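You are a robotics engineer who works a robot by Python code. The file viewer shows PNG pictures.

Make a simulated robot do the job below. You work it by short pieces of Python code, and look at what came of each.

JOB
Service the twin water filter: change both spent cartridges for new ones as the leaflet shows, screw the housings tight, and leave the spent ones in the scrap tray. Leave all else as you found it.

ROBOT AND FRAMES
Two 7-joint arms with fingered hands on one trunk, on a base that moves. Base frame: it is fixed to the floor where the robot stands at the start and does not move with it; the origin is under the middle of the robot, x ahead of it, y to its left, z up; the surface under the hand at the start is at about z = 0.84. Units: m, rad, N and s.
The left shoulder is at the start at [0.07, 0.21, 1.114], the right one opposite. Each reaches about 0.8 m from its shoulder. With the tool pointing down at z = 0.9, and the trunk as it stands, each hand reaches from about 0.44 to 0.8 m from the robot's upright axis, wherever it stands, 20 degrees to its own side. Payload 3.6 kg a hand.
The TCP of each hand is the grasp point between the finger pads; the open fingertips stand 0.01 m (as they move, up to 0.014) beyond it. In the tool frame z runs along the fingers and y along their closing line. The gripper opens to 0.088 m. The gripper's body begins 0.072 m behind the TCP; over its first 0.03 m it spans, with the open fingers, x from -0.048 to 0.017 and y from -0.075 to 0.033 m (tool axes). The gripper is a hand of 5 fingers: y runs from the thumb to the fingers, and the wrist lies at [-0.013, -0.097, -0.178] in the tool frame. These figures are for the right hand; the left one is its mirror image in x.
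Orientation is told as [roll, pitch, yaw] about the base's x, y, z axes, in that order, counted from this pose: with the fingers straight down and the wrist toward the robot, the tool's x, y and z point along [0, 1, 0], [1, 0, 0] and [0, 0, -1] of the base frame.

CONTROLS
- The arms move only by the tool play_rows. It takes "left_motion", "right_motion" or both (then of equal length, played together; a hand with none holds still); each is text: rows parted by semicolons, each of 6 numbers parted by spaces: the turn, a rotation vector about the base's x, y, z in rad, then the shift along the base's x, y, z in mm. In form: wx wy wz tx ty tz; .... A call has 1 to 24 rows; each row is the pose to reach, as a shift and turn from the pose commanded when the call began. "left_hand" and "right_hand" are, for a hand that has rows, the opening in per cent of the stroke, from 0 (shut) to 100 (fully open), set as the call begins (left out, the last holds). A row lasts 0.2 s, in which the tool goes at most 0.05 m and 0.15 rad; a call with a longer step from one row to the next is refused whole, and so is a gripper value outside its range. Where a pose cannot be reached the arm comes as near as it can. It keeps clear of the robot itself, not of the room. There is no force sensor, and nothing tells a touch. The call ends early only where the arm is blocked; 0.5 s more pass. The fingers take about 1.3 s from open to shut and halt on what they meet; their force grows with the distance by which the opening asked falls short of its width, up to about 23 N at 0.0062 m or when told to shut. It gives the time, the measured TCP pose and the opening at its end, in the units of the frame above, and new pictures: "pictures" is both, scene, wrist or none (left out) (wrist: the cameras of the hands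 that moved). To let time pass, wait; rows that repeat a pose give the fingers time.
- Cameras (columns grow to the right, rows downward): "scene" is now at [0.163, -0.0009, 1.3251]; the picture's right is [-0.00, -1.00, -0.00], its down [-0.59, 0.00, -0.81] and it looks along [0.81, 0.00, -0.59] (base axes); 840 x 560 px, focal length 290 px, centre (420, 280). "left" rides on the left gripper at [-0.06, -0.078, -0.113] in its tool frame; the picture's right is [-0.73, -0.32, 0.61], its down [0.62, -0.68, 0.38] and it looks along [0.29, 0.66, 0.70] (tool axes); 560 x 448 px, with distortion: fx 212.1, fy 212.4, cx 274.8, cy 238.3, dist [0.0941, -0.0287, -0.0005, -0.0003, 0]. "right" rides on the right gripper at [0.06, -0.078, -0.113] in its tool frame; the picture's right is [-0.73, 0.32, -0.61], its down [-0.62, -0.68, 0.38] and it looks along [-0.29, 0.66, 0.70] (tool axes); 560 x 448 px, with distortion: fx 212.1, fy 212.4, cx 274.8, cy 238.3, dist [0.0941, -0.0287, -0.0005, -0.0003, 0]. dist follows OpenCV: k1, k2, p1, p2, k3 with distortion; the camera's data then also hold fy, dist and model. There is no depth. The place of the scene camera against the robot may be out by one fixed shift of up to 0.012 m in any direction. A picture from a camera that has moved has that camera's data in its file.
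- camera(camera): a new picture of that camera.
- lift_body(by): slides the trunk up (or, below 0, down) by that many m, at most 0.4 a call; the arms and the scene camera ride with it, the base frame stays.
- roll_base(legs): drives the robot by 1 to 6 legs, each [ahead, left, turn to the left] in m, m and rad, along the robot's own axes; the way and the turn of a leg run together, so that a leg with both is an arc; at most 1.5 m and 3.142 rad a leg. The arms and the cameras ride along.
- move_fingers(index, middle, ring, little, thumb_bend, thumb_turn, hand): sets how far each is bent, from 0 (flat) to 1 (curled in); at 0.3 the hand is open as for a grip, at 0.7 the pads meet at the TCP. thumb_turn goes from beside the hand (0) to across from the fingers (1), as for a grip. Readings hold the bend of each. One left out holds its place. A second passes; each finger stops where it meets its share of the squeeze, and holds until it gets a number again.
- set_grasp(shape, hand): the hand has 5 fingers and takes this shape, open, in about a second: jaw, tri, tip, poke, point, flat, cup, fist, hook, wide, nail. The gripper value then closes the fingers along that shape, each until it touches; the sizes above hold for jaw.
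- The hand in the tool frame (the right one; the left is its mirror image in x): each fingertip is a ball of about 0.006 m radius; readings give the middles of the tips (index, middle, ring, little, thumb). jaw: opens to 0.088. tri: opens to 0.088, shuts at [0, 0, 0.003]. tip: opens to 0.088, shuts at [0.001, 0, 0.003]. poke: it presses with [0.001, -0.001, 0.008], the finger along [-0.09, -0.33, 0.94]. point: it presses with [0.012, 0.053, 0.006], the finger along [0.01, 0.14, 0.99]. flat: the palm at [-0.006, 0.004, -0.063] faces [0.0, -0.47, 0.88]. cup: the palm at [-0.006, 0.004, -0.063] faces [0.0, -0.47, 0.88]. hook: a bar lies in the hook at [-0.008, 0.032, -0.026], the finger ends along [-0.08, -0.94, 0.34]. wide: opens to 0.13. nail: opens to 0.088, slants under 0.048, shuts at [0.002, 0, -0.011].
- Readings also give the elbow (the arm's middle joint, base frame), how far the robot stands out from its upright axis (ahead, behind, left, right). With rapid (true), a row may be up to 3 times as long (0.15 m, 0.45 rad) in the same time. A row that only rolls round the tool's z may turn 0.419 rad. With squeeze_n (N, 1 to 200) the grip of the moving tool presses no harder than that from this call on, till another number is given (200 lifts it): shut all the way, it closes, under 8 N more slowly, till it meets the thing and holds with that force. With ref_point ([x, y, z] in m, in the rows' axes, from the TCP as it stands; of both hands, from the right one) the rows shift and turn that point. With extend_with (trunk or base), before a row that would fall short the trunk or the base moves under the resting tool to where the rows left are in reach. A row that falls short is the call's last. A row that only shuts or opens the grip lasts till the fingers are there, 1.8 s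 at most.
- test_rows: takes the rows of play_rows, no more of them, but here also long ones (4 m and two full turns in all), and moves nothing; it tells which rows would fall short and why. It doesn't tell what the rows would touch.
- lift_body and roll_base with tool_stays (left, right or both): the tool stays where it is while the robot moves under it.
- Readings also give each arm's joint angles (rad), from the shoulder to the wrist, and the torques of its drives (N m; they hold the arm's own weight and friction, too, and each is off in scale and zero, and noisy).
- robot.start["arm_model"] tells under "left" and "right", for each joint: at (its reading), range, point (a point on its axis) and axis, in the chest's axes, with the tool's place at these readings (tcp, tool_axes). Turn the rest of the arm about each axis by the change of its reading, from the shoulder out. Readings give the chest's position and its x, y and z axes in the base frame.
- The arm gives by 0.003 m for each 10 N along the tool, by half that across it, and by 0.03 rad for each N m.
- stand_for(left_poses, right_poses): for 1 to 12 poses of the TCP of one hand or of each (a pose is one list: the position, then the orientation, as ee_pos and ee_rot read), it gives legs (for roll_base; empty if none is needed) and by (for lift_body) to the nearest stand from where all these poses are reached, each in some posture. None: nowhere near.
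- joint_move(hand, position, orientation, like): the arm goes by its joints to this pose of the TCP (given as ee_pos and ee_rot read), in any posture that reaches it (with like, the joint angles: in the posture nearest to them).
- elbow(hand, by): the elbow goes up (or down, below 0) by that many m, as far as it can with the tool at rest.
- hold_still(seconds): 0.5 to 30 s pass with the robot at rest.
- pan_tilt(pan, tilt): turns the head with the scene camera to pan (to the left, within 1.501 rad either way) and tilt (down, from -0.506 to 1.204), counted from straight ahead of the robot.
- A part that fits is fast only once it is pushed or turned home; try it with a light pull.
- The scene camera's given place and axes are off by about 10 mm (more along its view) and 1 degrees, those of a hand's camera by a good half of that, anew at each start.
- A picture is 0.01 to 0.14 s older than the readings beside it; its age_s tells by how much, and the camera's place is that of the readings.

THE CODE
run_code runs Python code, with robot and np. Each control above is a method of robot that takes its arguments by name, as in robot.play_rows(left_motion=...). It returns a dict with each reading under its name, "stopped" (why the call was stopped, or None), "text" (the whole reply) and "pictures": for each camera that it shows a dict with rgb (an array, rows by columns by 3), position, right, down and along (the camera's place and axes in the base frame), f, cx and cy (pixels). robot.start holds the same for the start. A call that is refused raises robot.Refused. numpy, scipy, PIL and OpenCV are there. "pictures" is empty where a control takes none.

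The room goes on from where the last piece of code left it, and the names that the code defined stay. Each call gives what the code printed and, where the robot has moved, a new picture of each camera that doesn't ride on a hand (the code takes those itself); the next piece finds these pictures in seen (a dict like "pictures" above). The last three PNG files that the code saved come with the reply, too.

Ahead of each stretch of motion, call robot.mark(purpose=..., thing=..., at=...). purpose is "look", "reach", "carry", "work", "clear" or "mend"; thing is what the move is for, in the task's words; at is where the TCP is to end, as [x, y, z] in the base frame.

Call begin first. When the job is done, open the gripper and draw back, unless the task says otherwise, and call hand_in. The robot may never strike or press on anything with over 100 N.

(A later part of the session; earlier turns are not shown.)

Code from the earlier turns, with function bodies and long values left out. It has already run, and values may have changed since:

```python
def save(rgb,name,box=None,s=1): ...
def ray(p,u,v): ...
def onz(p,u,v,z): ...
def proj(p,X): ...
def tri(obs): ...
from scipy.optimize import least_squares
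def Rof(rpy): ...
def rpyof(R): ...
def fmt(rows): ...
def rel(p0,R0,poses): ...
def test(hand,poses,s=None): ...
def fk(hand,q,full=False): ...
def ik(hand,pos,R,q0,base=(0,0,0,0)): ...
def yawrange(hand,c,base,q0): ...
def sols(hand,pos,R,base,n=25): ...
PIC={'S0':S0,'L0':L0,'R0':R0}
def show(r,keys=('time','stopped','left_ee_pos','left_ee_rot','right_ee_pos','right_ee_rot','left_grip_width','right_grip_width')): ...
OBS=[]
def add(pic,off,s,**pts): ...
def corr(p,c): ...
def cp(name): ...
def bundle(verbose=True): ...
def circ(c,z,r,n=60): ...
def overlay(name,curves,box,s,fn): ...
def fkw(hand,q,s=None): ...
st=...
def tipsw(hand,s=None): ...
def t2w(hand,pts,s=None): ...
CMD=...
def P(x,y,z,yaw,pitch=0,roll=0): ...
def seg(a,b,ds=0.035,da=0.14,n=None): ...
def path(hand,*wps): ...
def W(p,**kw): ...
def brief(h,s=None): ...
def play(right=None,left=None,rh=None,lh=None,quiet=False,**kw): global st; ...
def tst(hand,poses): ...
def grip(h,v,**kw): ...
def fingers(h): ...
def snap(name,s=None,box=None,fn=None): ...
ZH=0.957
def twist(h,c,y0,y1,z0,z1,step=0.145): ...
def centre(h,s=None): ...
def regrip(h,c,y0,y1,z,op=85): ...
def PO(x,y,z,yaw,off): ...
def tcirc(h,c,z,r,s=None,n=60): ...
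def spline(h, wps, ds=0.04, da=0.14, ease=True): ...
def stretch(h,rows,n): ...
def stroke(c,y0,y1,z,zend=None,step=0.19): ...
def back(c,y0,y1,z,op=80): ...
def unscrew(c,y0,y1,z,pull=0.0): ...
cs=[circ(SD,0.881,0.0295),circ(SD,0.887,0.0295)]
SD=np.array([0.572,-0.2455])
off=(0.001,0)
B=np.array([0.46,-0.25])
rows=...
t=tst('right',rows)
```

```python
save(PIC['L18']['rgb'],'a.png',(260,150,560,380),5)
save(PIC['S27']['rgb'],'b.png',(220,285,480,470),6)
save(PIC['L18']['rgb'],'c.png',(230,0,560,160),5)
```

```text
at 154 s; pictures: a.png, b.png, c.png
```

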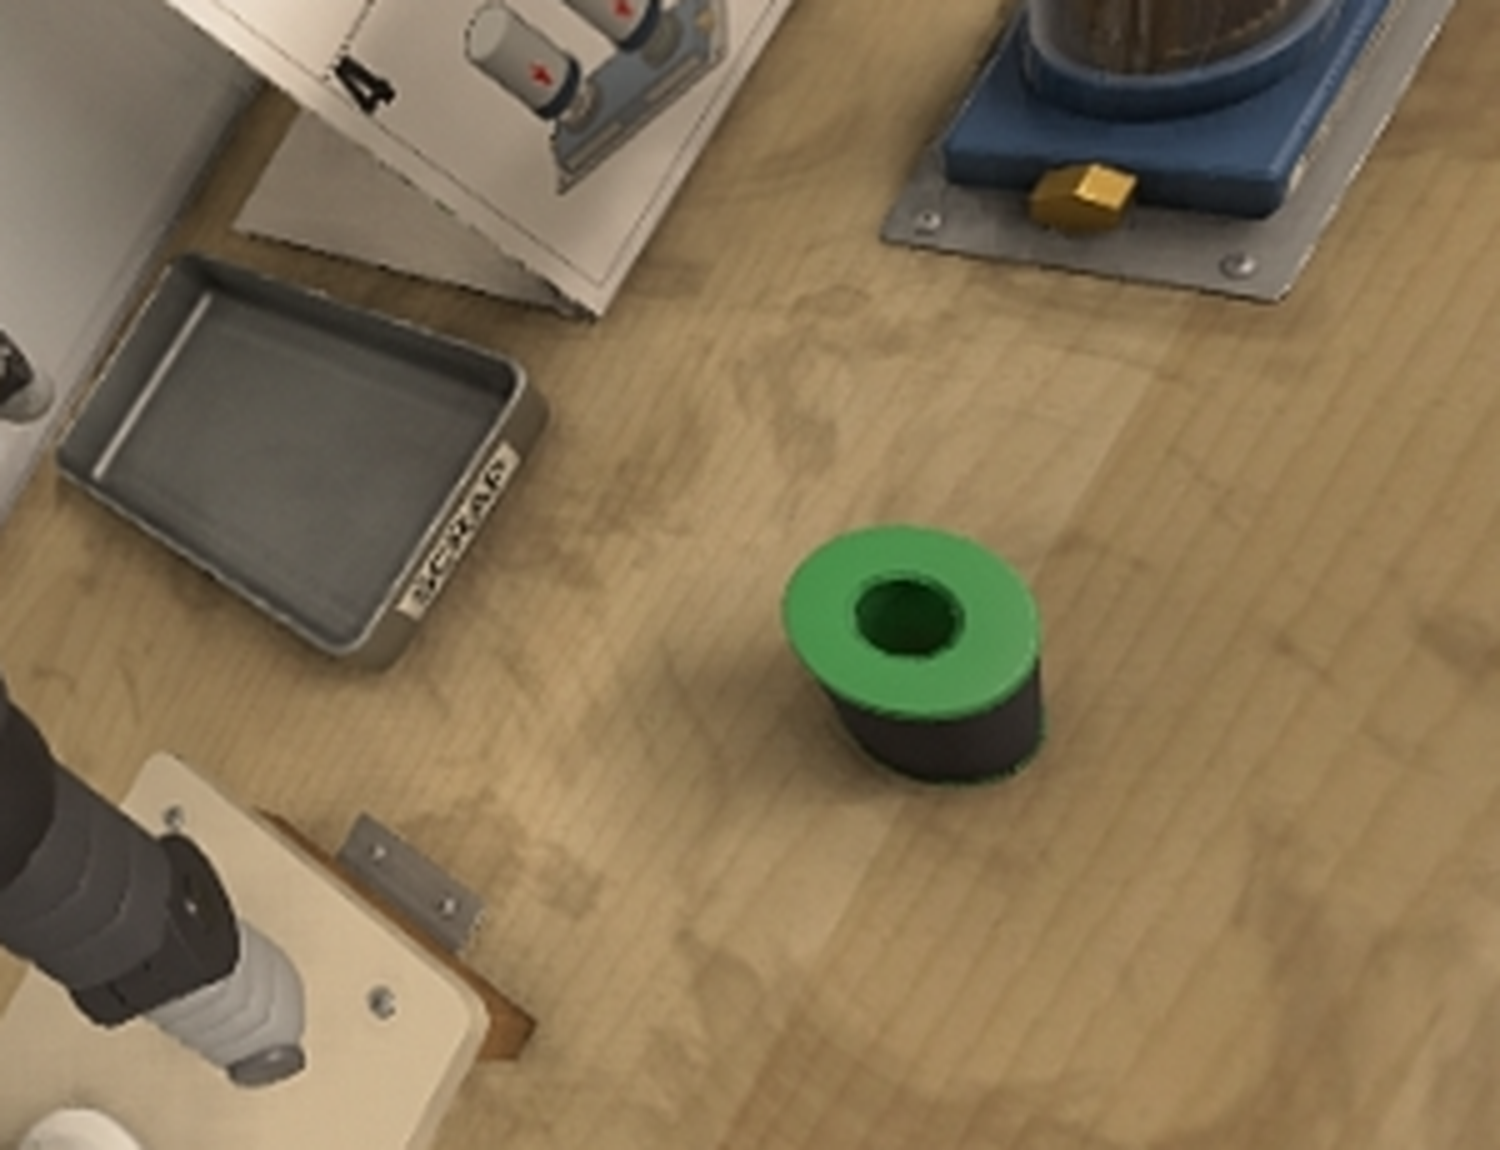

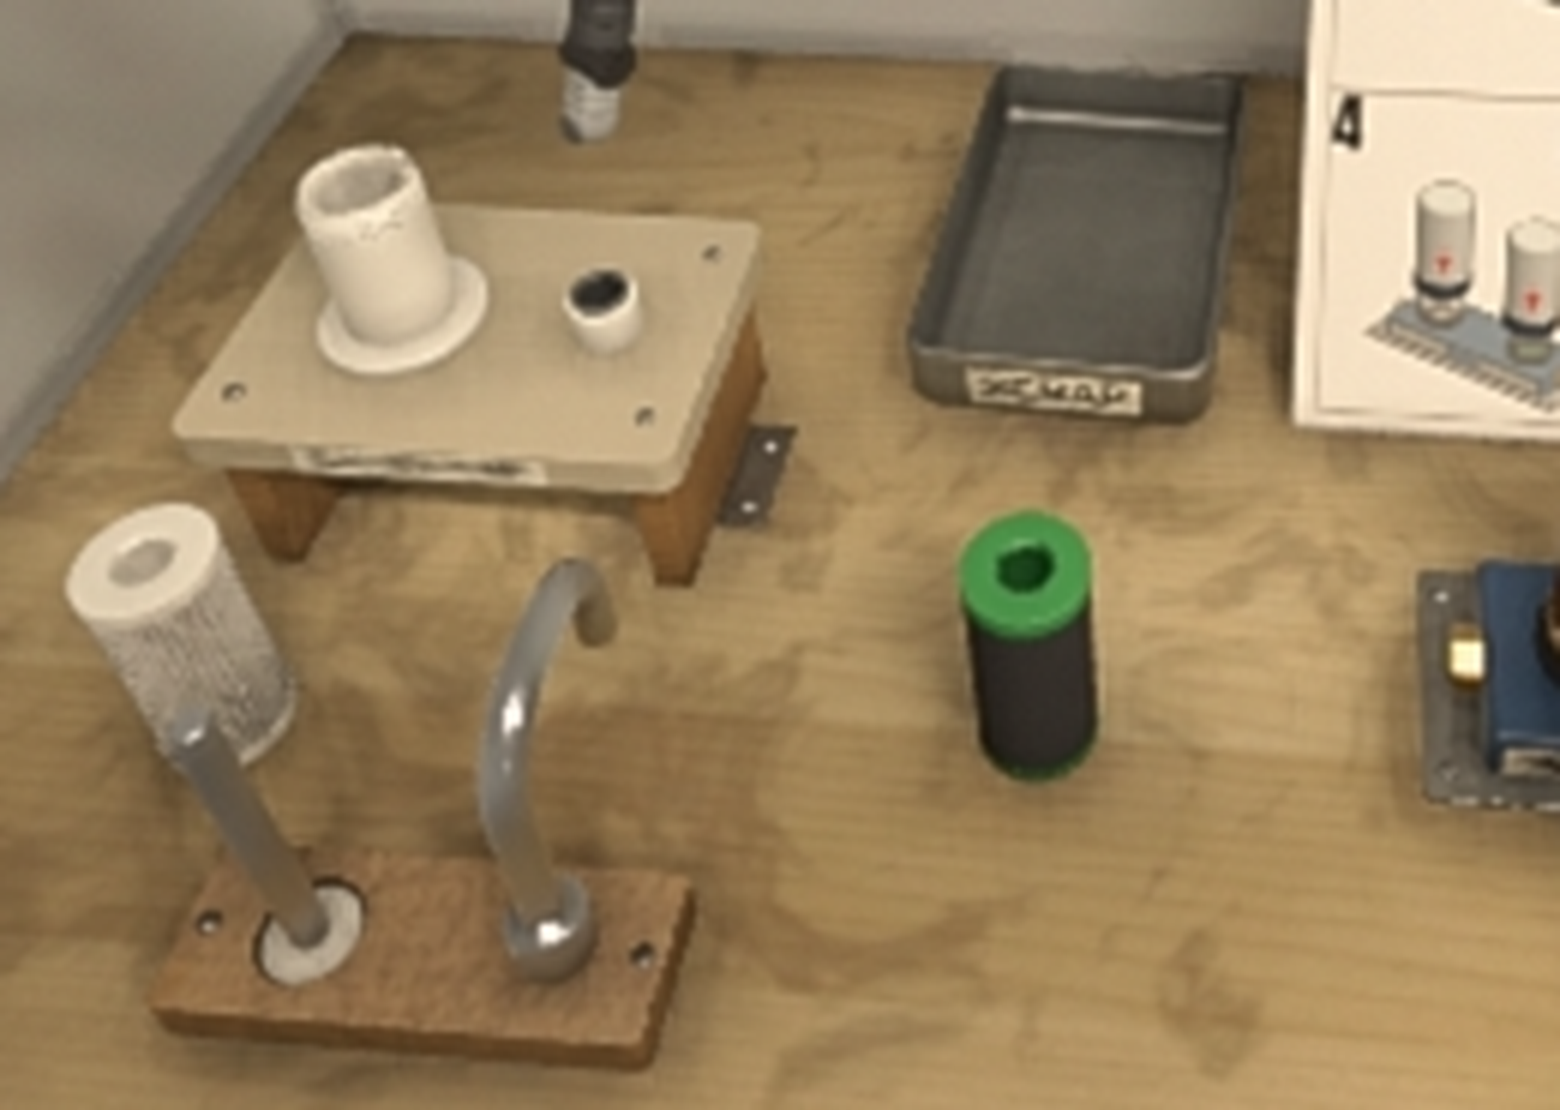

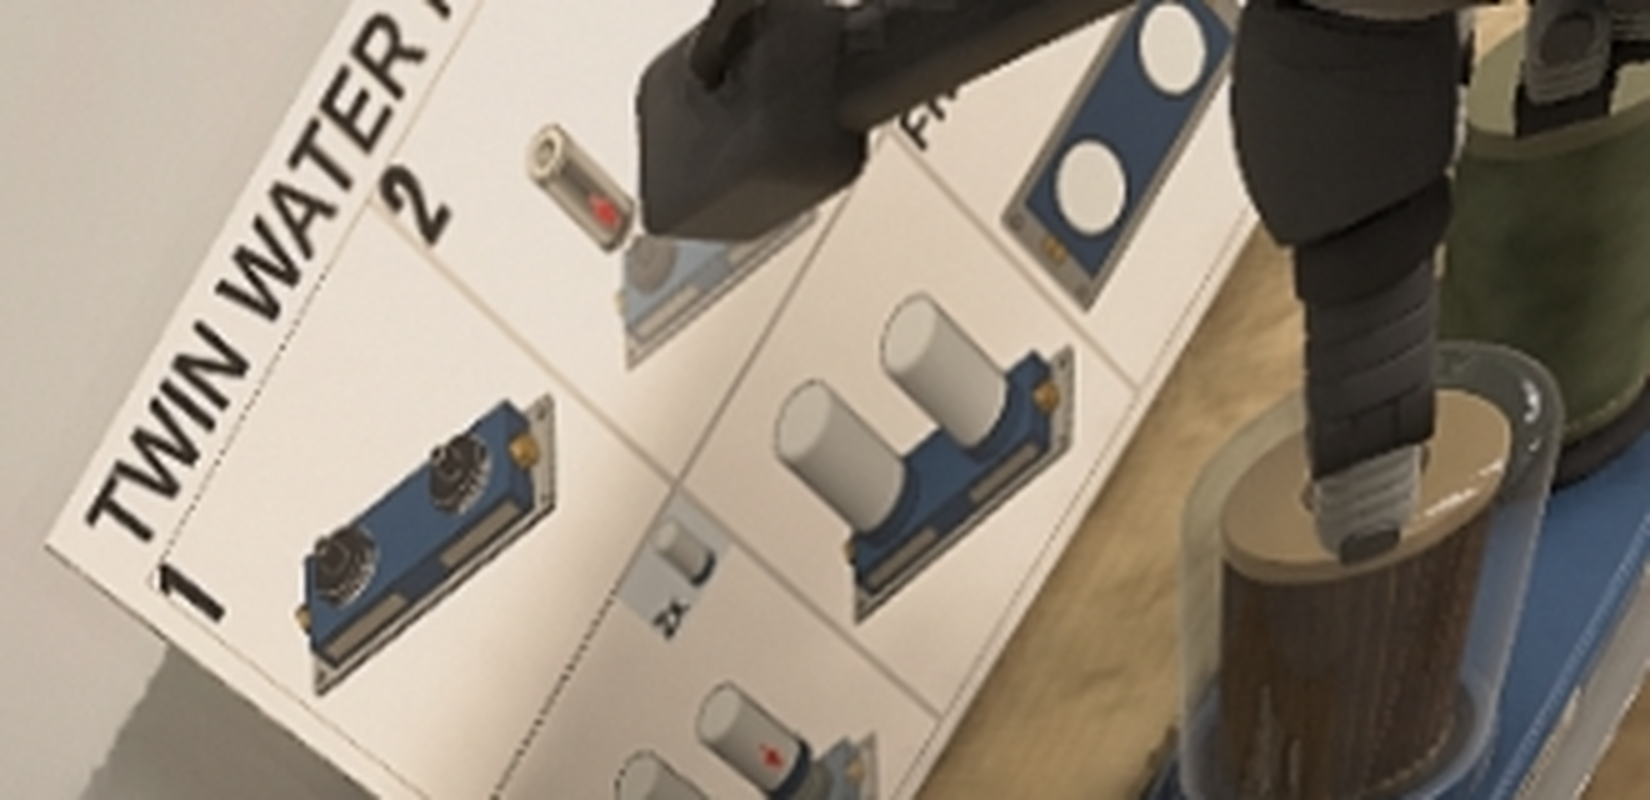

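```python
add('L18',(260,150),5,green=(909,615),lBL=(598,315),sBL=(928,219),sFL=(1239,265),b1=(378,851),b2=(448,905),pBR=(174,817),pFR=(381,1002),yFL=(342,655),yFR=(522,375),yBR=(183,257),yBL=(57,461))
add('L18',(230,0),5,lTL=(45,545),x1=(679,481),c1=(1090,188),c2=(1171,48))
add('L18',(0,0),2,tR=(1019,861))
add('S27',(220,285),6,white=(142,563),green=(1025,567),lever=(190,729),pump=(599,290),pFL=(233,391),pFR=(645,416),pBR=(712,253),tL=(209,921),tR=(643,953),b1=(771,446),b2=(748,507),sBL=(1441,596),sFL=(1451,772),lBL=(1296,425),yFL=(916,346),yFR=(1205,372),yBR=(1238,77),yBL=(1003,70))
add('R16',(100,150),4,carb=(508,555),sed=(665,255),sFR=(93,776),sBR=(316,878),pFR=(919,72))
add('R26',(100,150),4,sed=(508,564),white=(941,80),tR=(668,110))
add('R12',(100,150),4,sFR=(355,885),sBR=(575,732),sFL=(56,93),carb=(667,488),c1=(954,665),c2=(1040,839),x1=(928,108))
add('R14',(100,150),4,sFR=(125,632),sBR=(275,885),carb=(658,490),white=(1108,57))
add('R20',(100,150),4,sBL=(131,648),sFL=(318,889),sed=(706,472))
add('R21',(100,150),4,sFL=(229,445),sBL=(472,401),sed=(696,476),lBL=(600,233))
add('R4',(100,150),4,carb=(702,471),c1=(624,74),c2=(740,90),lBR=(754,231))
add('R27',(100,150),4,green=(980,102),pFR=(1053,23),pBR=(1142,126),sFL=(738,459))
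X=bundle()
```

```text
rms 1.65 [('R16', 'pFR', array([-20.3, -22.3]))]
S [ 0.0022  0.015  -0.0037  0.0073  0.0077  0.0027]
L [-0.0028  0.0022 -0.0045  0.0065  0.0019  0.0061]
R [ 0.0027  0.0041 -0.0101  0.0084  0.0092 -0.0074]
b1 [0.7291 0.0479 0.8412] [0.0014 0.001  0.002 ]
b2 [0.7024 0.0538 0.8412] [0.0013 0.001  0.002 ]
c1 [ 0.6589 -0.4773  0.8993] [0.0008 0.001  0.0015]
c2 [ 0.6451 -0.5334  0.8994] [0.0009 0.0012 0.0016]
carb [ 0.5444 -0.3535  0.9659] [0.0003 0.0003 0.0012]
green [ 0.5921 -0.0491  0.9288] [0.0007 0.0006 0.0013]
ix2 [ 0.5762 -0.3944  1.0482] [0.0006 0.001  0.0011]
lBL [ 0.7044 -0.1639  0.8437] [0.0008 0.0006 0.0015]
lBR [ 0.6033 -0.5702  0.8449] [0.0011 0.0018 0.0021]
lTL [ 0.8506 -0.1997  1.1035] [0.0015 0.001  0.0014]
lever [0.5519 0.1778 0.9677] [0.0014 0.0014 0.0019]
md2 [ 0.5635 -0.4022  1.0472] [0.0006 0.0013 0.0012]
pBR [0.7599 0.0589 0.9215] [0.0015 0.001  0.0016]
pFL [0.7182 0.2242 0.9221] [0.0019 0.0017 0.002 ]
pFR [0.6829 0.0783 0.9212] [0.0012 0.001  0.0016]
pump [0.7284 0.0948 0.9393] [0.0018 0.0013 0.0018]
sBL [ 0.6174 -0.2005  0.8415] [0.0005 0.0005 0.0015]
sBR [ 0.5647 -0.4141  0.8407] [0.0007 0.0005 0.0021]
sFL [ 0.5511 -0.1843  0.8411] [0.0004 0.0004 0.0013]
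sFR [ 0.4986 -0.3979  0.8413] [0.0004 0.0004 0.0015]
sed [ 0.571  -0.2448  0.9661] [0.0003 0.0003 0.0012]
tL [0.56   0.2095 0.8566] [0.0035 0.0026 0.0049]
tR [0.5273 0.0771 0.858 ] [0.001  0.0009 0.0017]
th2 [ 0.5265 -0.3059  1.0495] [0.0005 0.0005 0.0011]
white [0.6409 0.2287 0.9288] [0.0018 0.0016 0.0018]
x1 [ 0.7352 -0.3181  0.9645] [0.0008 0.0007 0.0013]
x2 [ 0.7069 -0.4513  0.9622] [0.0021 0.0021 0.0023]
yBL [ 0.9182 -0.0633  0.8717] [0.0079 0.0019 0.0072]
yBR [ 0.8839 -0.1729  0.8769] [0.0053 0.0026 0.0054]
yFL [ 0.7508 -0.013   0.865 ] [0.0032 0.0012 0.0049]
yFR [ 0.7152 -0.1277  0.8674] [0.002  0.0015 0.0036]
at 154 s; pictures: none, as the robot has not moved
```

```python
OBS[:]=[o for o in OBS if not (o[0]=='R16' and o[1]=='pFR')]
X=bundle(False)
SD=np.array([0.5715,-0.2451]);CB=np.array([0.5447,-0.3538])
robot.mark(purpose='clear',thing='sediment housing',at=[0.52,-0.42,1.02])
play(right=[CMD['right']]*3,rh=85)
rrows=spline('right',[(0.461,-0.25,0.965,68),(0.468,-0.275,1.005,58),(0.50,-0.37,1.025,38),(0.52,-0.42,1.025,30)])
print(len(rrows),tst('right',rrows))
if st['right_grip_width']>0.06: play(right=rrows)
st=robot.set_grasp(shape='tri',hand='left')
lrows=spline('left',[(0.62,-0.12,1.07,-45),(0.58,-0.225,1.03,-50),(*SD,1.005,-50)])
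print(len(lrows),tst('left',lrows+[P(*SD,0.952,-50)]))
robot.mark(purpose='reach',thing='spent sediment cartridge',at=[float(SD[0]),float(SD[1]),0.952])
play(left=lrows,lh=80);fingers('left')
snap('L28');snap('S28')
cs3=[circ(SD,0.966,0.0215),circ(SD,0.966,0.0085),circ(CB,0.966,0.0215),circ(SD,0.877,0.0215)]
overlay('L28',cs3,(200,140,480,380),5.5,'a.png')
```

```text
t 156.5 right stopped: None pos [0.4613, -0.2499, 0.9314] rot [ 0.1  0.1 70.1] err mm [0.4 0.4 0.4] rerr [-0.   0.1  0.1] w 0.0756
8 every row is in reach
t 158.8 right stopped: None pos [0.5202, -0.4198, 1.0229] rot [ 0.3  0.  30. ] err mm [ 0.2  0.2 -2.1] rerr [ 0.3  0.2 -0. ] w 0.0756
9 every row is in reach
t 162.8 left stopped: None pos [0.5707, -0.2438, 1.0054] rot [  0.2  -0.2 -49.6] err mm [-0.8  1.3  0.4] rerr [-0.  -0.2  0.4] w 0.0724
  tips [[-0.007, 0.0409, 0.0042], [0.0068, 0.0413, 0.0038], [0.0217, -0.006, -0.047], [0.031, -0.0068, -0.0517], [-0.0002, -0.0421, 0.0029]] bend [0.38, 0.38, 0.95, 0.96, 0.37, 0.98] 
  q [1.667, 0.094, -1.744, 1.587, 1.127, -0.979, 0.977] tq [11.84, 2.27, 7.11, -0.83, -0.09, 0.26, -0.1]
at 163 s; pictures: scene, a.png
```

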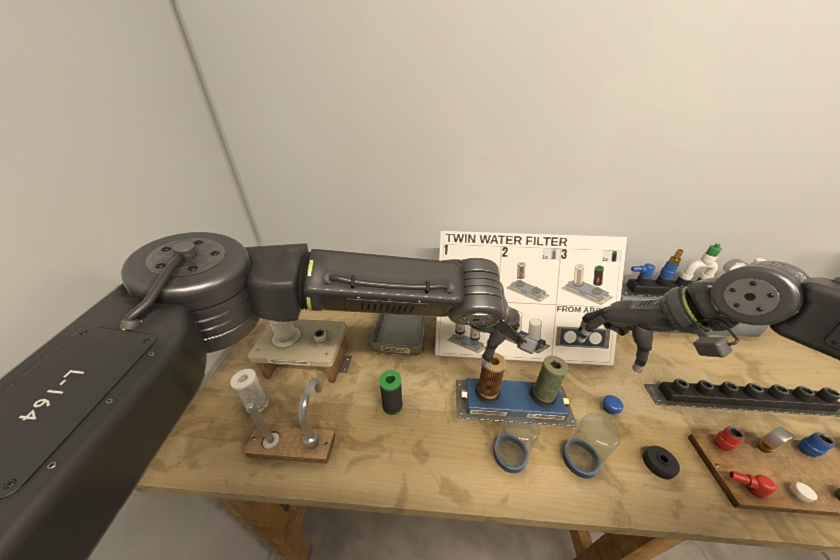

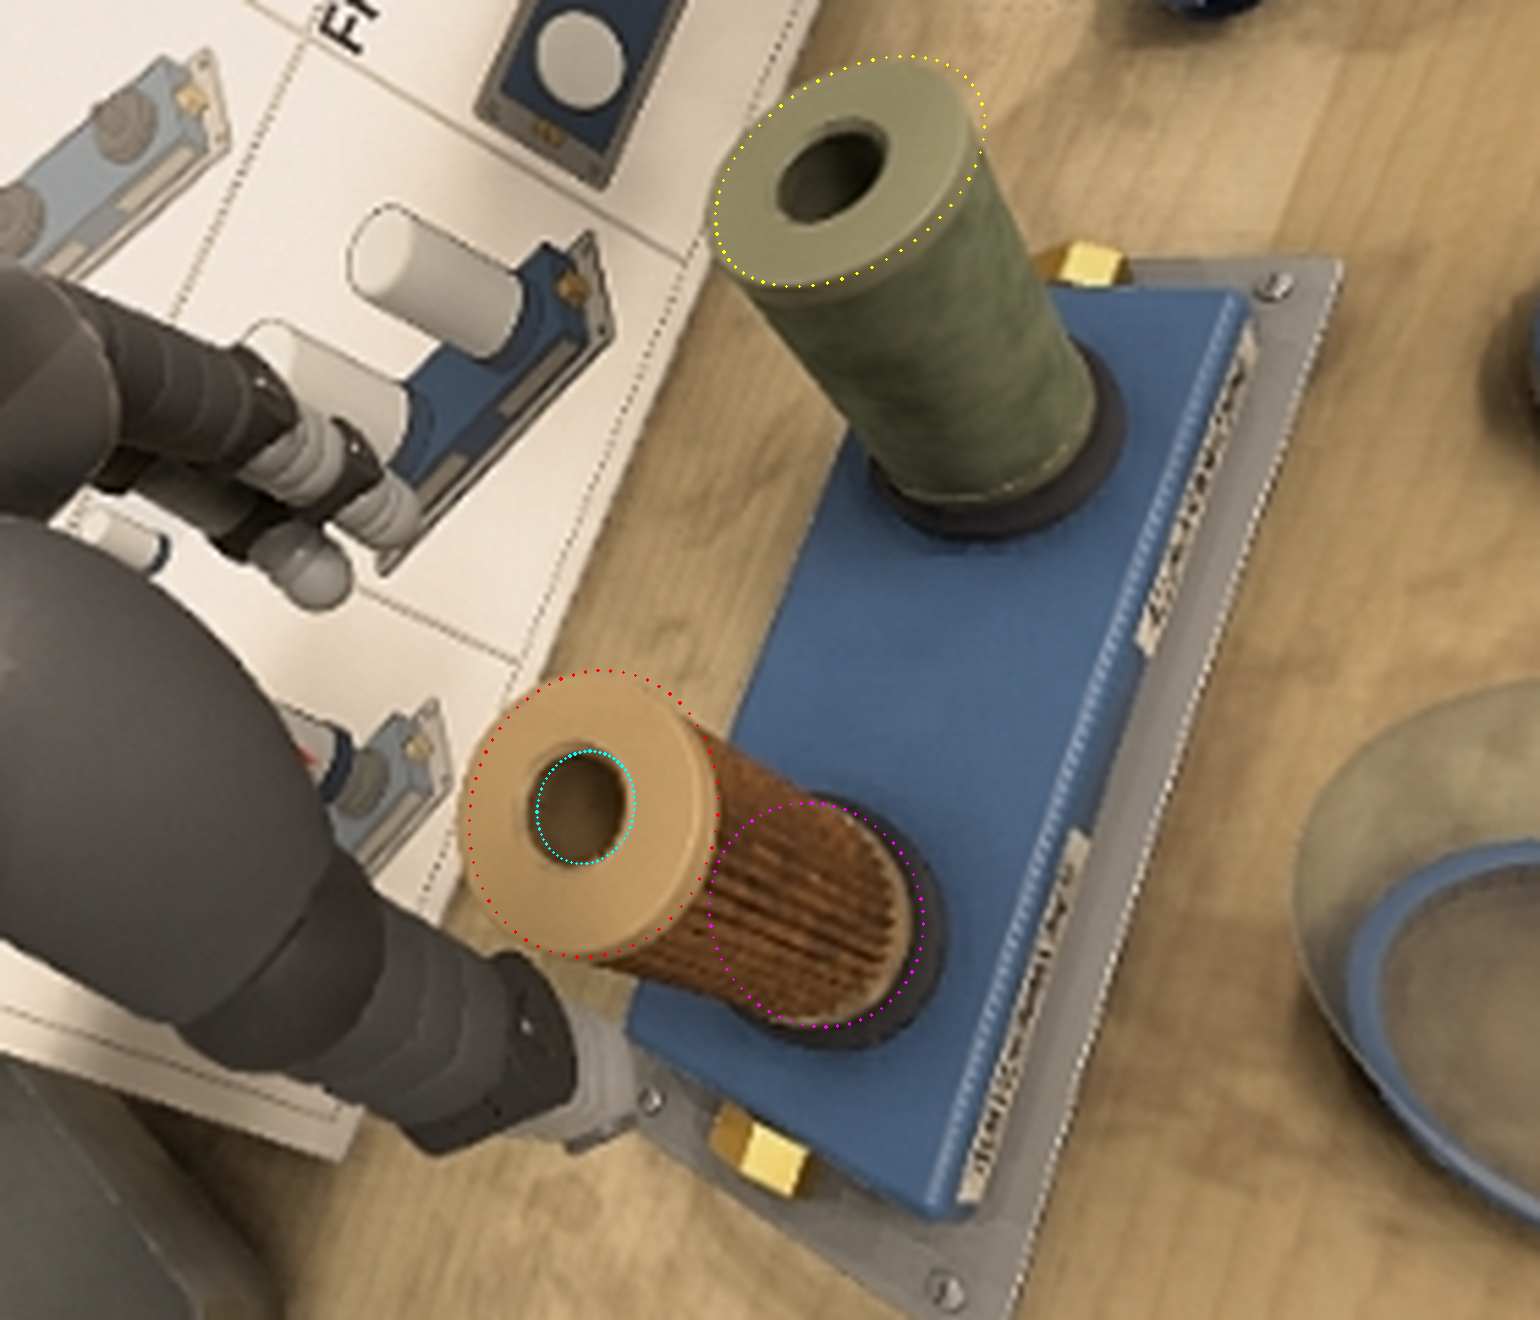

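```python
add('L28',(200,140),5.5,sed=(577,806),carb=(833,170),sFR=(1274,286),sFL=(945,1292),sBL=(650,1100),c1=(580,61),x2=(312,38))
ZC=0.952
play(left=[P(*SD,0.99,-50),P(*SD,0.97,-50),P(*SD,0.956,-50),P(*SD,ZC,-50)])
grip('left',0);fingers('left');centre('left');snap('L29');REF={'L':st}
robot.mark(purpose='carry',thing='spent sediment cartridge',at=[0.788,-0.053,0.92])
play(left=[P(*SD,ZC+0.003,-50),P(*SD,ZC+0.007,-50),P(*SD,ZC+0.012,-50)]);fingers('left');centre('left')
snap('L30')
save(PIC['L29']['rgb'],'a.png',(200,180,440,380),5);save(PIC['L30']['rgb'],'b.png',(200,180,440,380),5)
```

```text
t 164.0 left stopped: None pos [0.5703, -0.2447, 0.9531] rot [  0.2  -0.1 -49.6] err mm [-1.2  0.4  1.1] rerr [ 0.  -0.2  0.4] w 0.0724
t 166.6 left stopped: None pos [0.5701, -0.2447, 0.953] rot [  0.2  -0.2 -49.6] err mm [-1.4  0.4  1. ] rerr [-0.  -0.2  0.4] w 0.0339
  tips [[-0.0071, 0.0225, 0.0029], [0.0061, 0.0241, 0.0026], [0.0212, -0.0061, -0.0512], [0.0298, -0.0061, -0.0562], [0.0004, -0.0244, 0.002]] bend [0.54, 0.54, 0.99, 1.0, 0.55, 1.0] 
  q [1.557, 0.079, -1.808, 1.557, 0.993, -0.916, 1.03] tq [11.88, 1.42, 6.81, -0.45, -0.13, 0.24, -0.06]
  grip centre tool [ 2.3 -0. ] r 24.4 world [ 0.5719 -0.2432  0.95  ] tip z [0.0029 0.0026 0.002 ]
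t 167.8 left stopped: None pos [0.5711, -0.2435, 0.9645] rot [  0.2  -0.2 -49.6] err mm [-0.4  1.6  0.5] rerr [-0.  -0.2  0.4] w 0.0329
  tips [[-0.008, 0.0232, 0.0031], [0.0061, 0.0241, 0.0026], [0.021, -0.0041, -0.0555], [0.0313, -0.0039, -0.0589], [0.0004, -0.0244, 0.002]] bend [0.55, 0.54, 1.0, 1.0, 0.55, 1.0] 
  q [1.576, 0.084, -1.792, 1.566, 1.018, -0.934, 1.018] tq [12.48, 1.11, 6.8, -0.53, -0.1, 0.25, -0.07]
  grip centre tool [0.5 0.2] r 24.6 world [ 0.5716 -0.2433  0.9615] tip z [0.0031 0.0026 0.002 ]
at 168 s; pictures: scene, a.png, b.png
```

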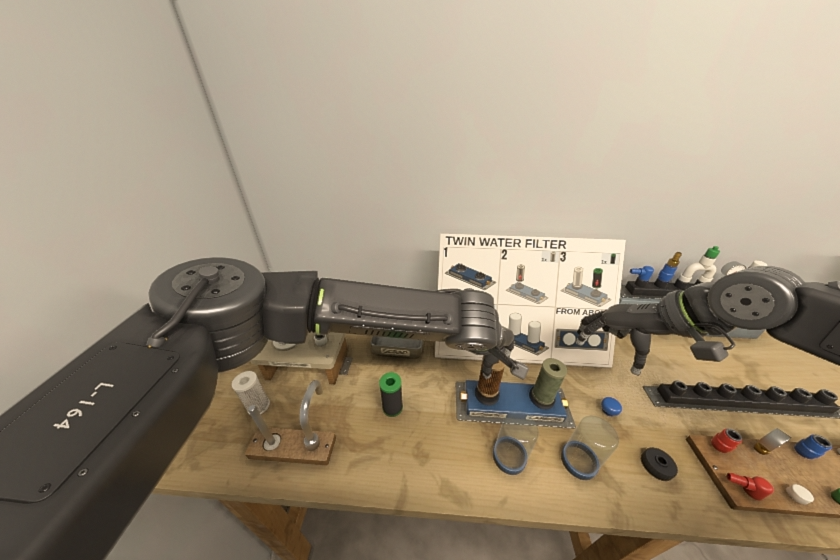

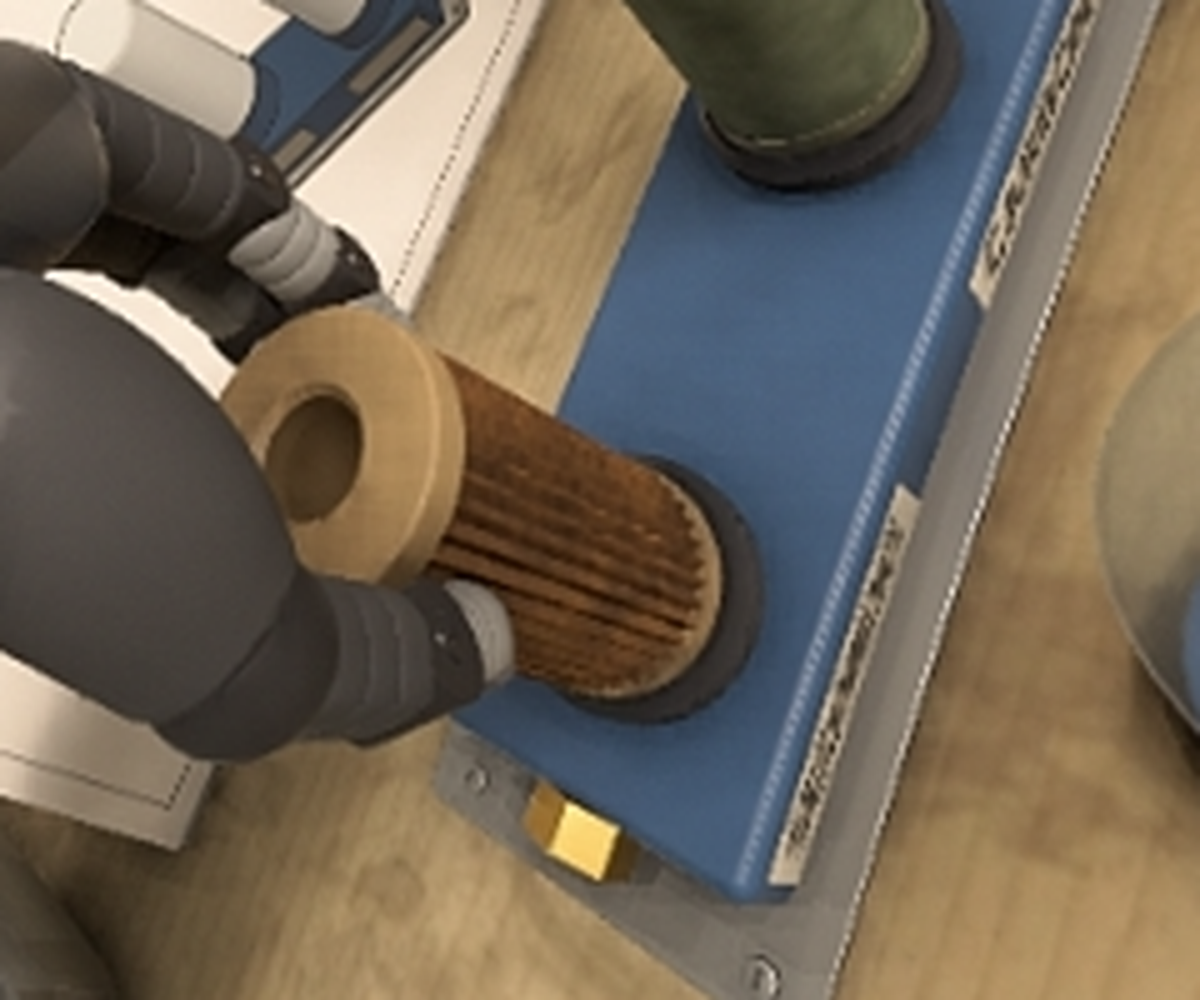

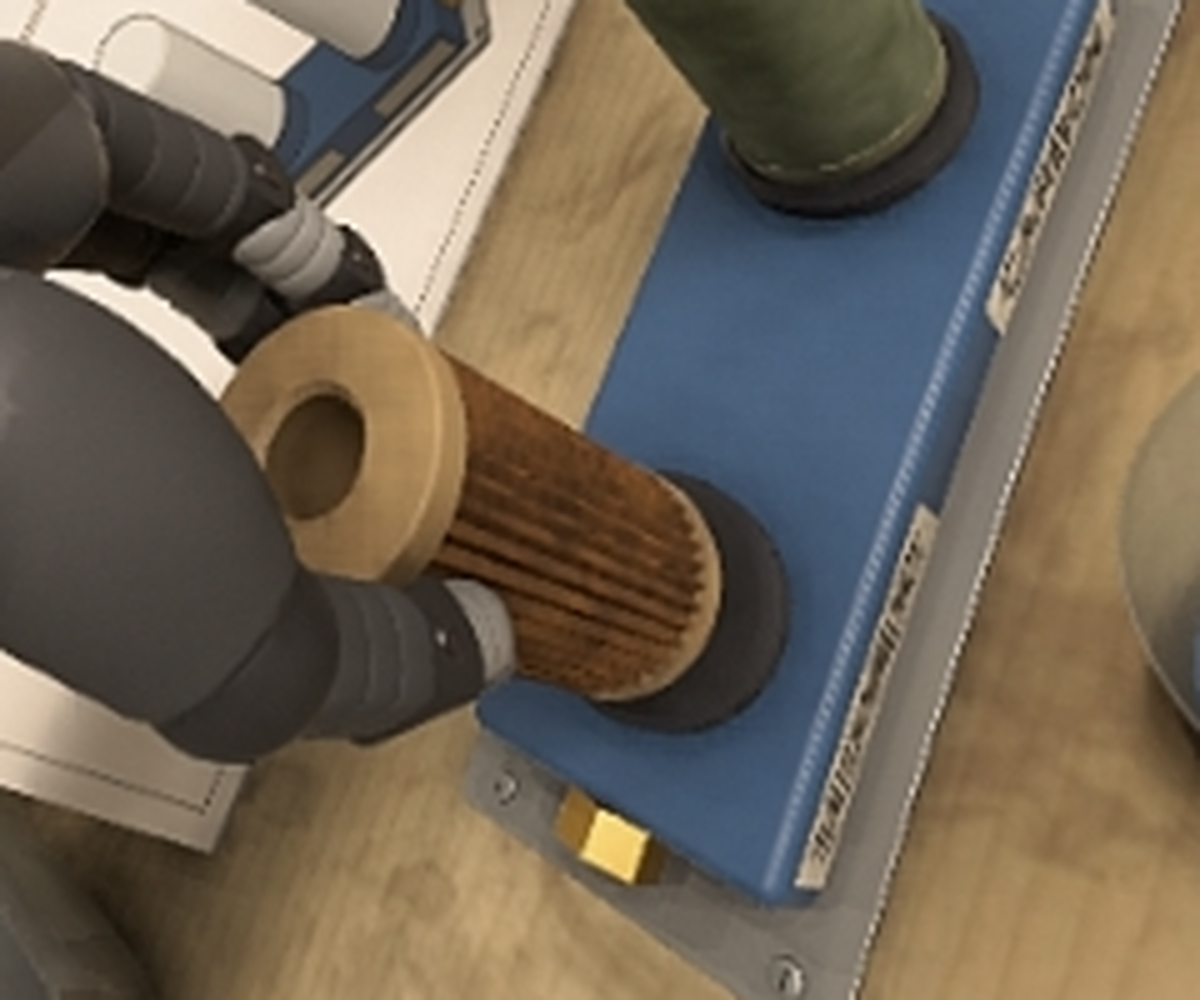

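```python
T1=np.array([0.786,-0.056])
lrows=[P(*SD,0.978,-50)]
c0=CMD['left'];CMD['left']=lrows[0]
lrows+=spline('left',[(0.573,-0.243,1.0,-48),(0.60,-0.20,1.02,-42),(0.66,-0.115,1.02,-30),(0.74,-0.066,1.0,-22),(0.782,-0.056,0.975,-20),(*T1,0.955,-20)],ds=0.036);CMD['left']=c0
t=tst('left',lrows+[P(*T1,0.918,-20)]);print(len(lrows),t)
if t.startswith('every'): play(left=lrows)
snap('L31');snap('S31');snap('R31',2)
def poly(pts,n=15):
    pts=np.array(pts);return np.concatenate([np.linspace(pts[i],pts[(i+1)%len(pts)],n) for i in range(len(pts))])
tray=poly([[*X[k][:2],0.868] for k in ('yFL','yFR','yBR','yBL')])
T2=np.array([0.771,-0.108])
overlay('L31',[tray,circ(T1,0.843,0.0215),circ(T2,0.843,0.0215),tcirc('left',(0,0),0.076,0.0215)],(220,130,480,380),5.5,'a.png')
overlay('S27',[tray,circ(T1,0.843,0.0215),circ(T2,0.843,0.0215)],(360,285,450,365),12,'b.png')
```

```text
12 every row is in reach
t 170.9 left stopped: None pos [0.7846, -0.054, 0.9565] rot [  0.3   0.2 -20.1] err mm [-1.4  2.   1.5] rerr [ 0.3  0.1 -0.1] w 0.0324
at 171 s; pictures: scene, r.png, a.png, b.png
```

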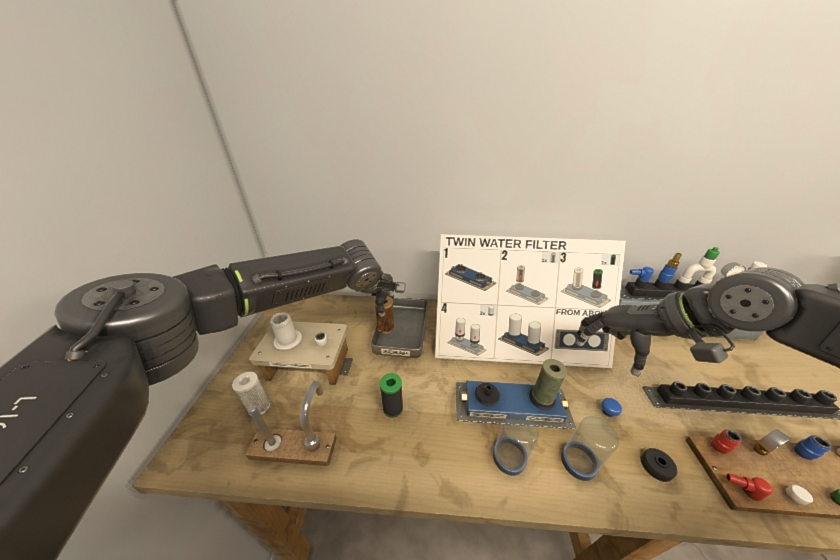

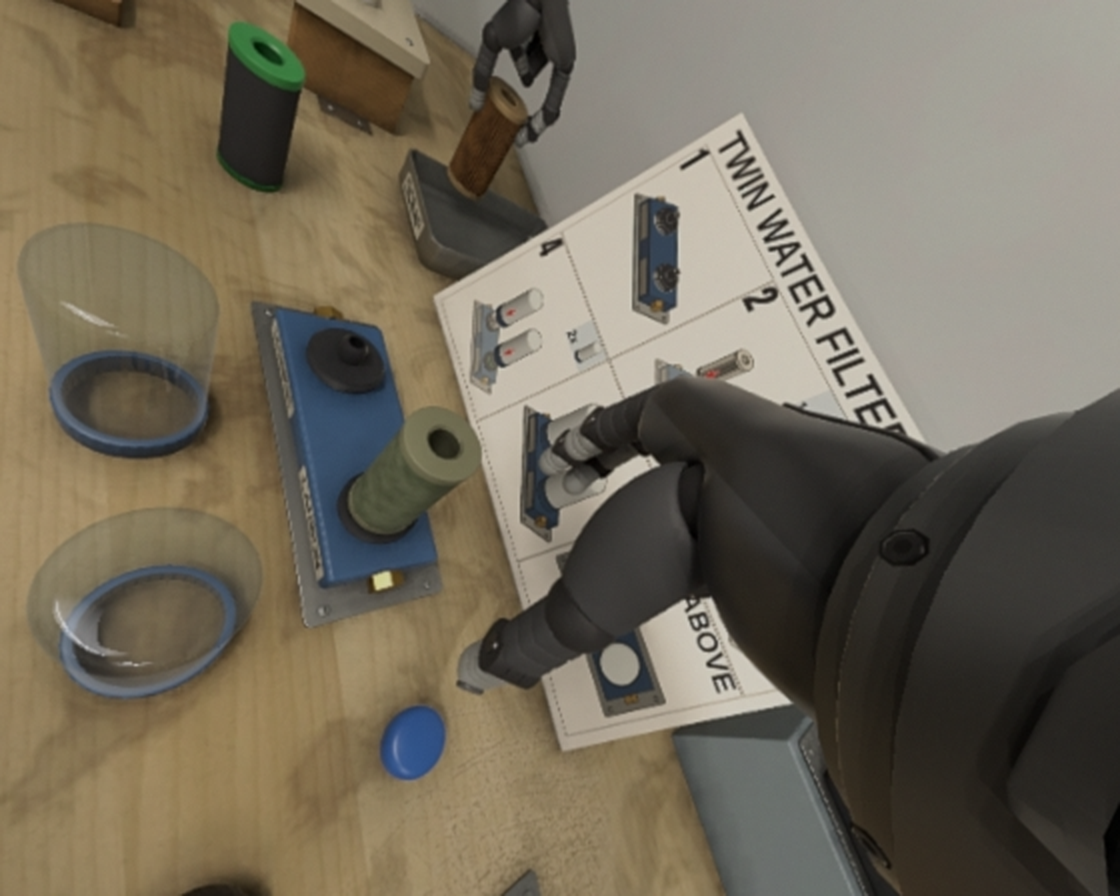

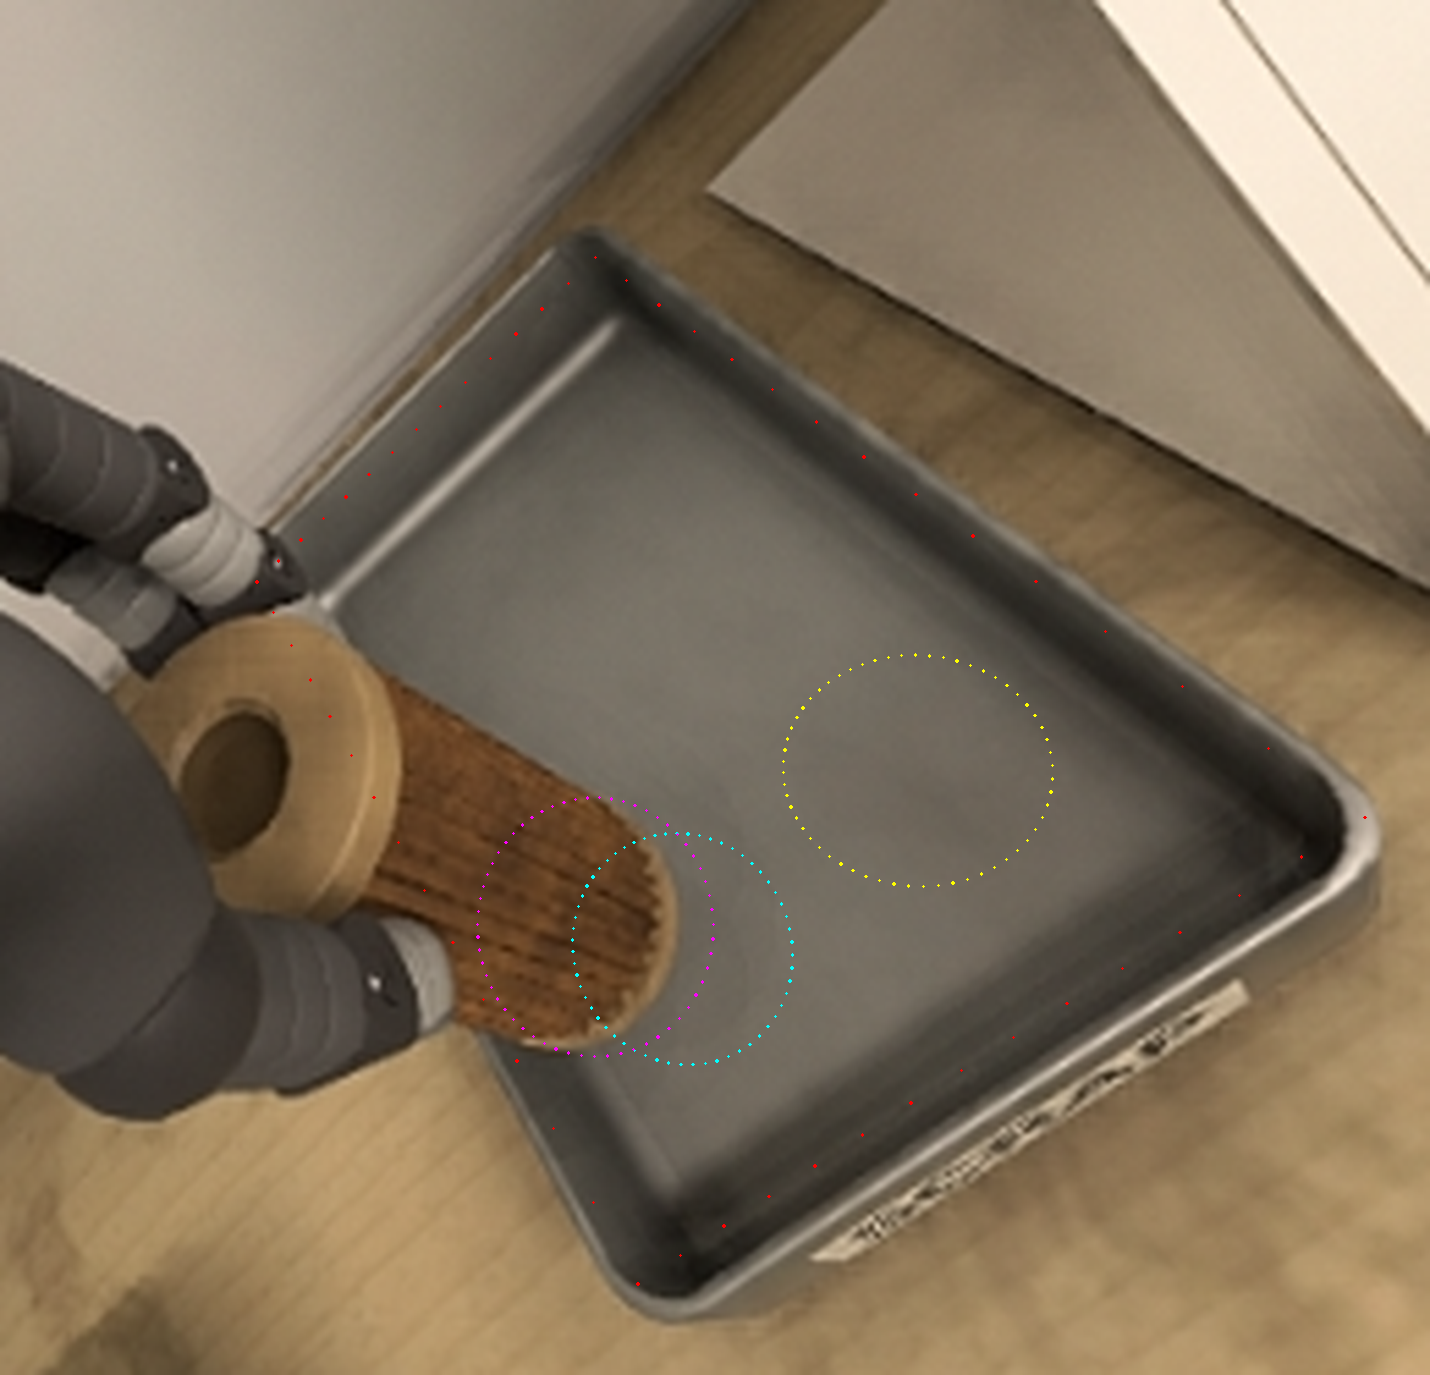

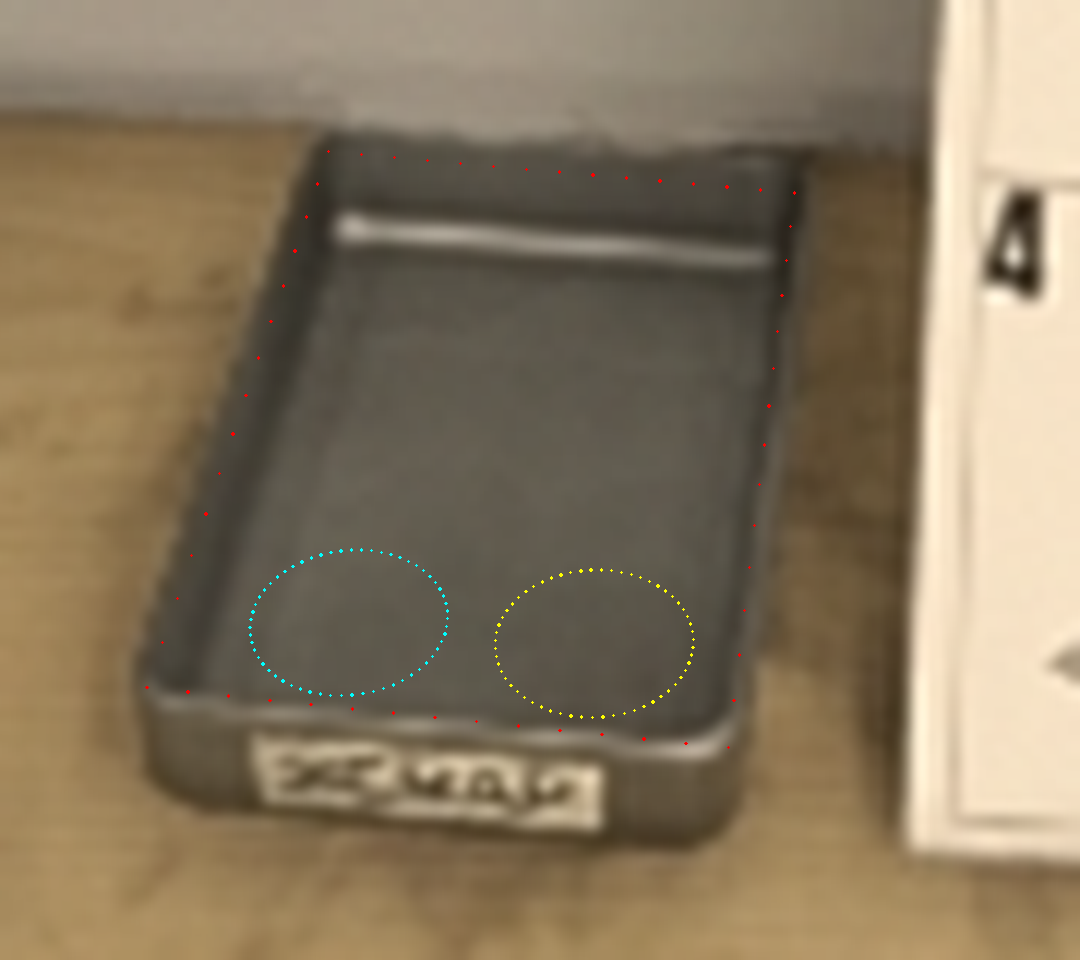

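```python
add('L29',(200,180),5,sFL=(763,977),sBL=(478,778))
add('L30',(200,180),5,sFL=(787,977),sBL=(505,788))
add('R31',(0,0),2,green=(266,51),carb=(444,441),sFR=(324,610),sBR=(427,584),sFL=(269,313),lBL=(434,297),lTL=(742,113),lBR=(562,751),x1=(610,359),c2=(620,664),pBR=(409,43))
X=bundle()
def fitcirc(obs,r=None,z=None,x0=None):
    # obs: list of (picname, array of uv); horizontal circle
    def unpack(x):
        i=2;zz=z;rr=r
        if z is None: zz=x[i];i+=1
        if r is None: rr=x[i]
        return x[:2],zz,rr
    def f(x):
        c,zz,rr=unpack(x);res=[]
        for n,uv in obs:
            Pp=cp(n);Q=proj(Pp,circ(c,zz,rr,720))
            for a in uv:
                d=np.linalg.norm(Q-a,axis=1);k=d.argmin();t=Q[(k+1)%719]-Q[k-1];t/=np.linalg.norm(t)
                res.append((a-Q[k])@np.array([t[1],-t[0]]))
        return res
    s=least_squares(f,x0,x_scale=0.001,diff_step=None)
    c,zz,rr=unpack(s.x);return np.round(c,4),round(zz,4),round(rr,4),np.round(np.sqrt(np.mean(s.fun**2)),2)
def uvs(off,s,*pts): return np.array(pts,float)/s+np.array(off)
s29=REF['L']
overlay('L29',[circ(SD,0.966,0.0215),circ(SD,0.966,0.0085),circ(SD,0.877,0.0215),circ(SD,0.877,0.025),circ(SD,0.867,0.025)],(230,220,380,340),10,'a.png')
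overlay('R31',[circ(SD,0.877,0.025),circ(SD,0.867,0.025),circ(SD,0.893,0.008),circ(CB,0.877,0.0215)],(130,140,250,290),9,'b.png')
overlay('S31',[circ(SD,0.877,0.025),circ(SD,0.867,0.025),circ(SD,0.893,0.008),circ(CB,0.877,0.0215)],(460,355,580,420),12,'c.png')
```

```text
rms 0.31 []
S [ 0.003   0.0156 -0.0035  0.0076  0.0065  0.0008]
L [-0.001   0.0029 -0.0055  0.0061 -0.0011  0.003 ]
R [ 0.0029  0.0043 -0.0098  0.0093  0.0085 -0.0086]
b1 [0.7276 0.0476 0.8416] [0.0012 0.0008 0.0019]
b2 [0.7009 0.0534 0.8416] [0.0011 0.0008 0.0019]
c1 [ 0.6591 -0.4771  0.8997] [0.0007 0.0009 0.0015]
c2 [ 0.6456 -0.5335  0.8995] [0.0008 0.0009 0.0014]
carb [ 0.5445 -0.3536  0.9664] [0.0003 0.0003 0.0011]
green [ 0.5909 -0.0495  0.9291] [0.0005 0.0005 0.0013]
ix2 [ 0.5764 -0.3944  1.0483] [0.0006 0.001  0.0011]
lBL [ 0.7038 -0.164   0.8438] [0.0007 0.0005 0.0014]
lBR [ 0.6039 -0.5707  0.8447] [0.0009 0.0012 0.0017]
lTL [ 0.8497 -0.1993  1.1037] [0.0011 0.0007 0.0013]
lever [0.55   0.1765 0.9681] [0.0011 0.0011 0.0018]
md2 [ 0.5636 -0.4022  1.0472] [0.0005 0.0013 0.0012]
pBR [0.7589 0.0588 0.9212] [0.0011 0.0008 0.0015]
pFL [0.7156 0.2231 0.9228] [0.0015 0.0014 0.0018]
pFR [0.6809 0.0777 0.9218] [0.0009 0.0007 0.0015]
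pump [0.7269 0.0944 0.9395] [0.0016 0.0011 0.0017]
sBL [ 0.617  -0.2006  0.8416] [0.0004 0.0004 0.0013]
sBR [ 0.5648 -0.4141  0.8415] [0.0007 0.0004 0.002 ]
sFL [ 0.551  -0.1846  0.8415] [0.0004 0.0004 0.0012]
sFR [ 0.499  -0.398   0.8421] [0.0004 0.0004 0.0014]
sed [ 0.5709 -0.2449  0.9661] [0.0003 0.0003 0.0011]
tL [0.5584 0.2084 0.857 ] [0.0034 0.0025 0.0048]
tR [0.5262 0.0762 0.8583] [0.0007 0.0006 0.0015]
th2 [ 0.5266 -0.3061  1.0496] [0.0004 0.0005 0.0011]
white [0.6397 0.2281 0.9285] [0.0014 0.0013 0.0017]
x1 [ 0.7352 -0.3181  0.9646] [0.0007 0.0005 0.0013]
x2 [ 0.7078 -0.452   0.961 ] [0.0019 0.0019 0.0021]
yBL [ 0.9186 -0.063   0.8707] [0.0079 0.0017 0.0073]
yBR [ 0.8838 -0.1727  0.8766] [0.0053 0.0025 0.0053]
yFL [ 0.7497 -0.0131  0.8651] [0.0032 0.001  0.005 ]
yFR [ 0.7146 -0.1277  0.8674] [0.002  0.0015 0.0036]
at 171 s; pictures: a.png, b.png, c.png
```

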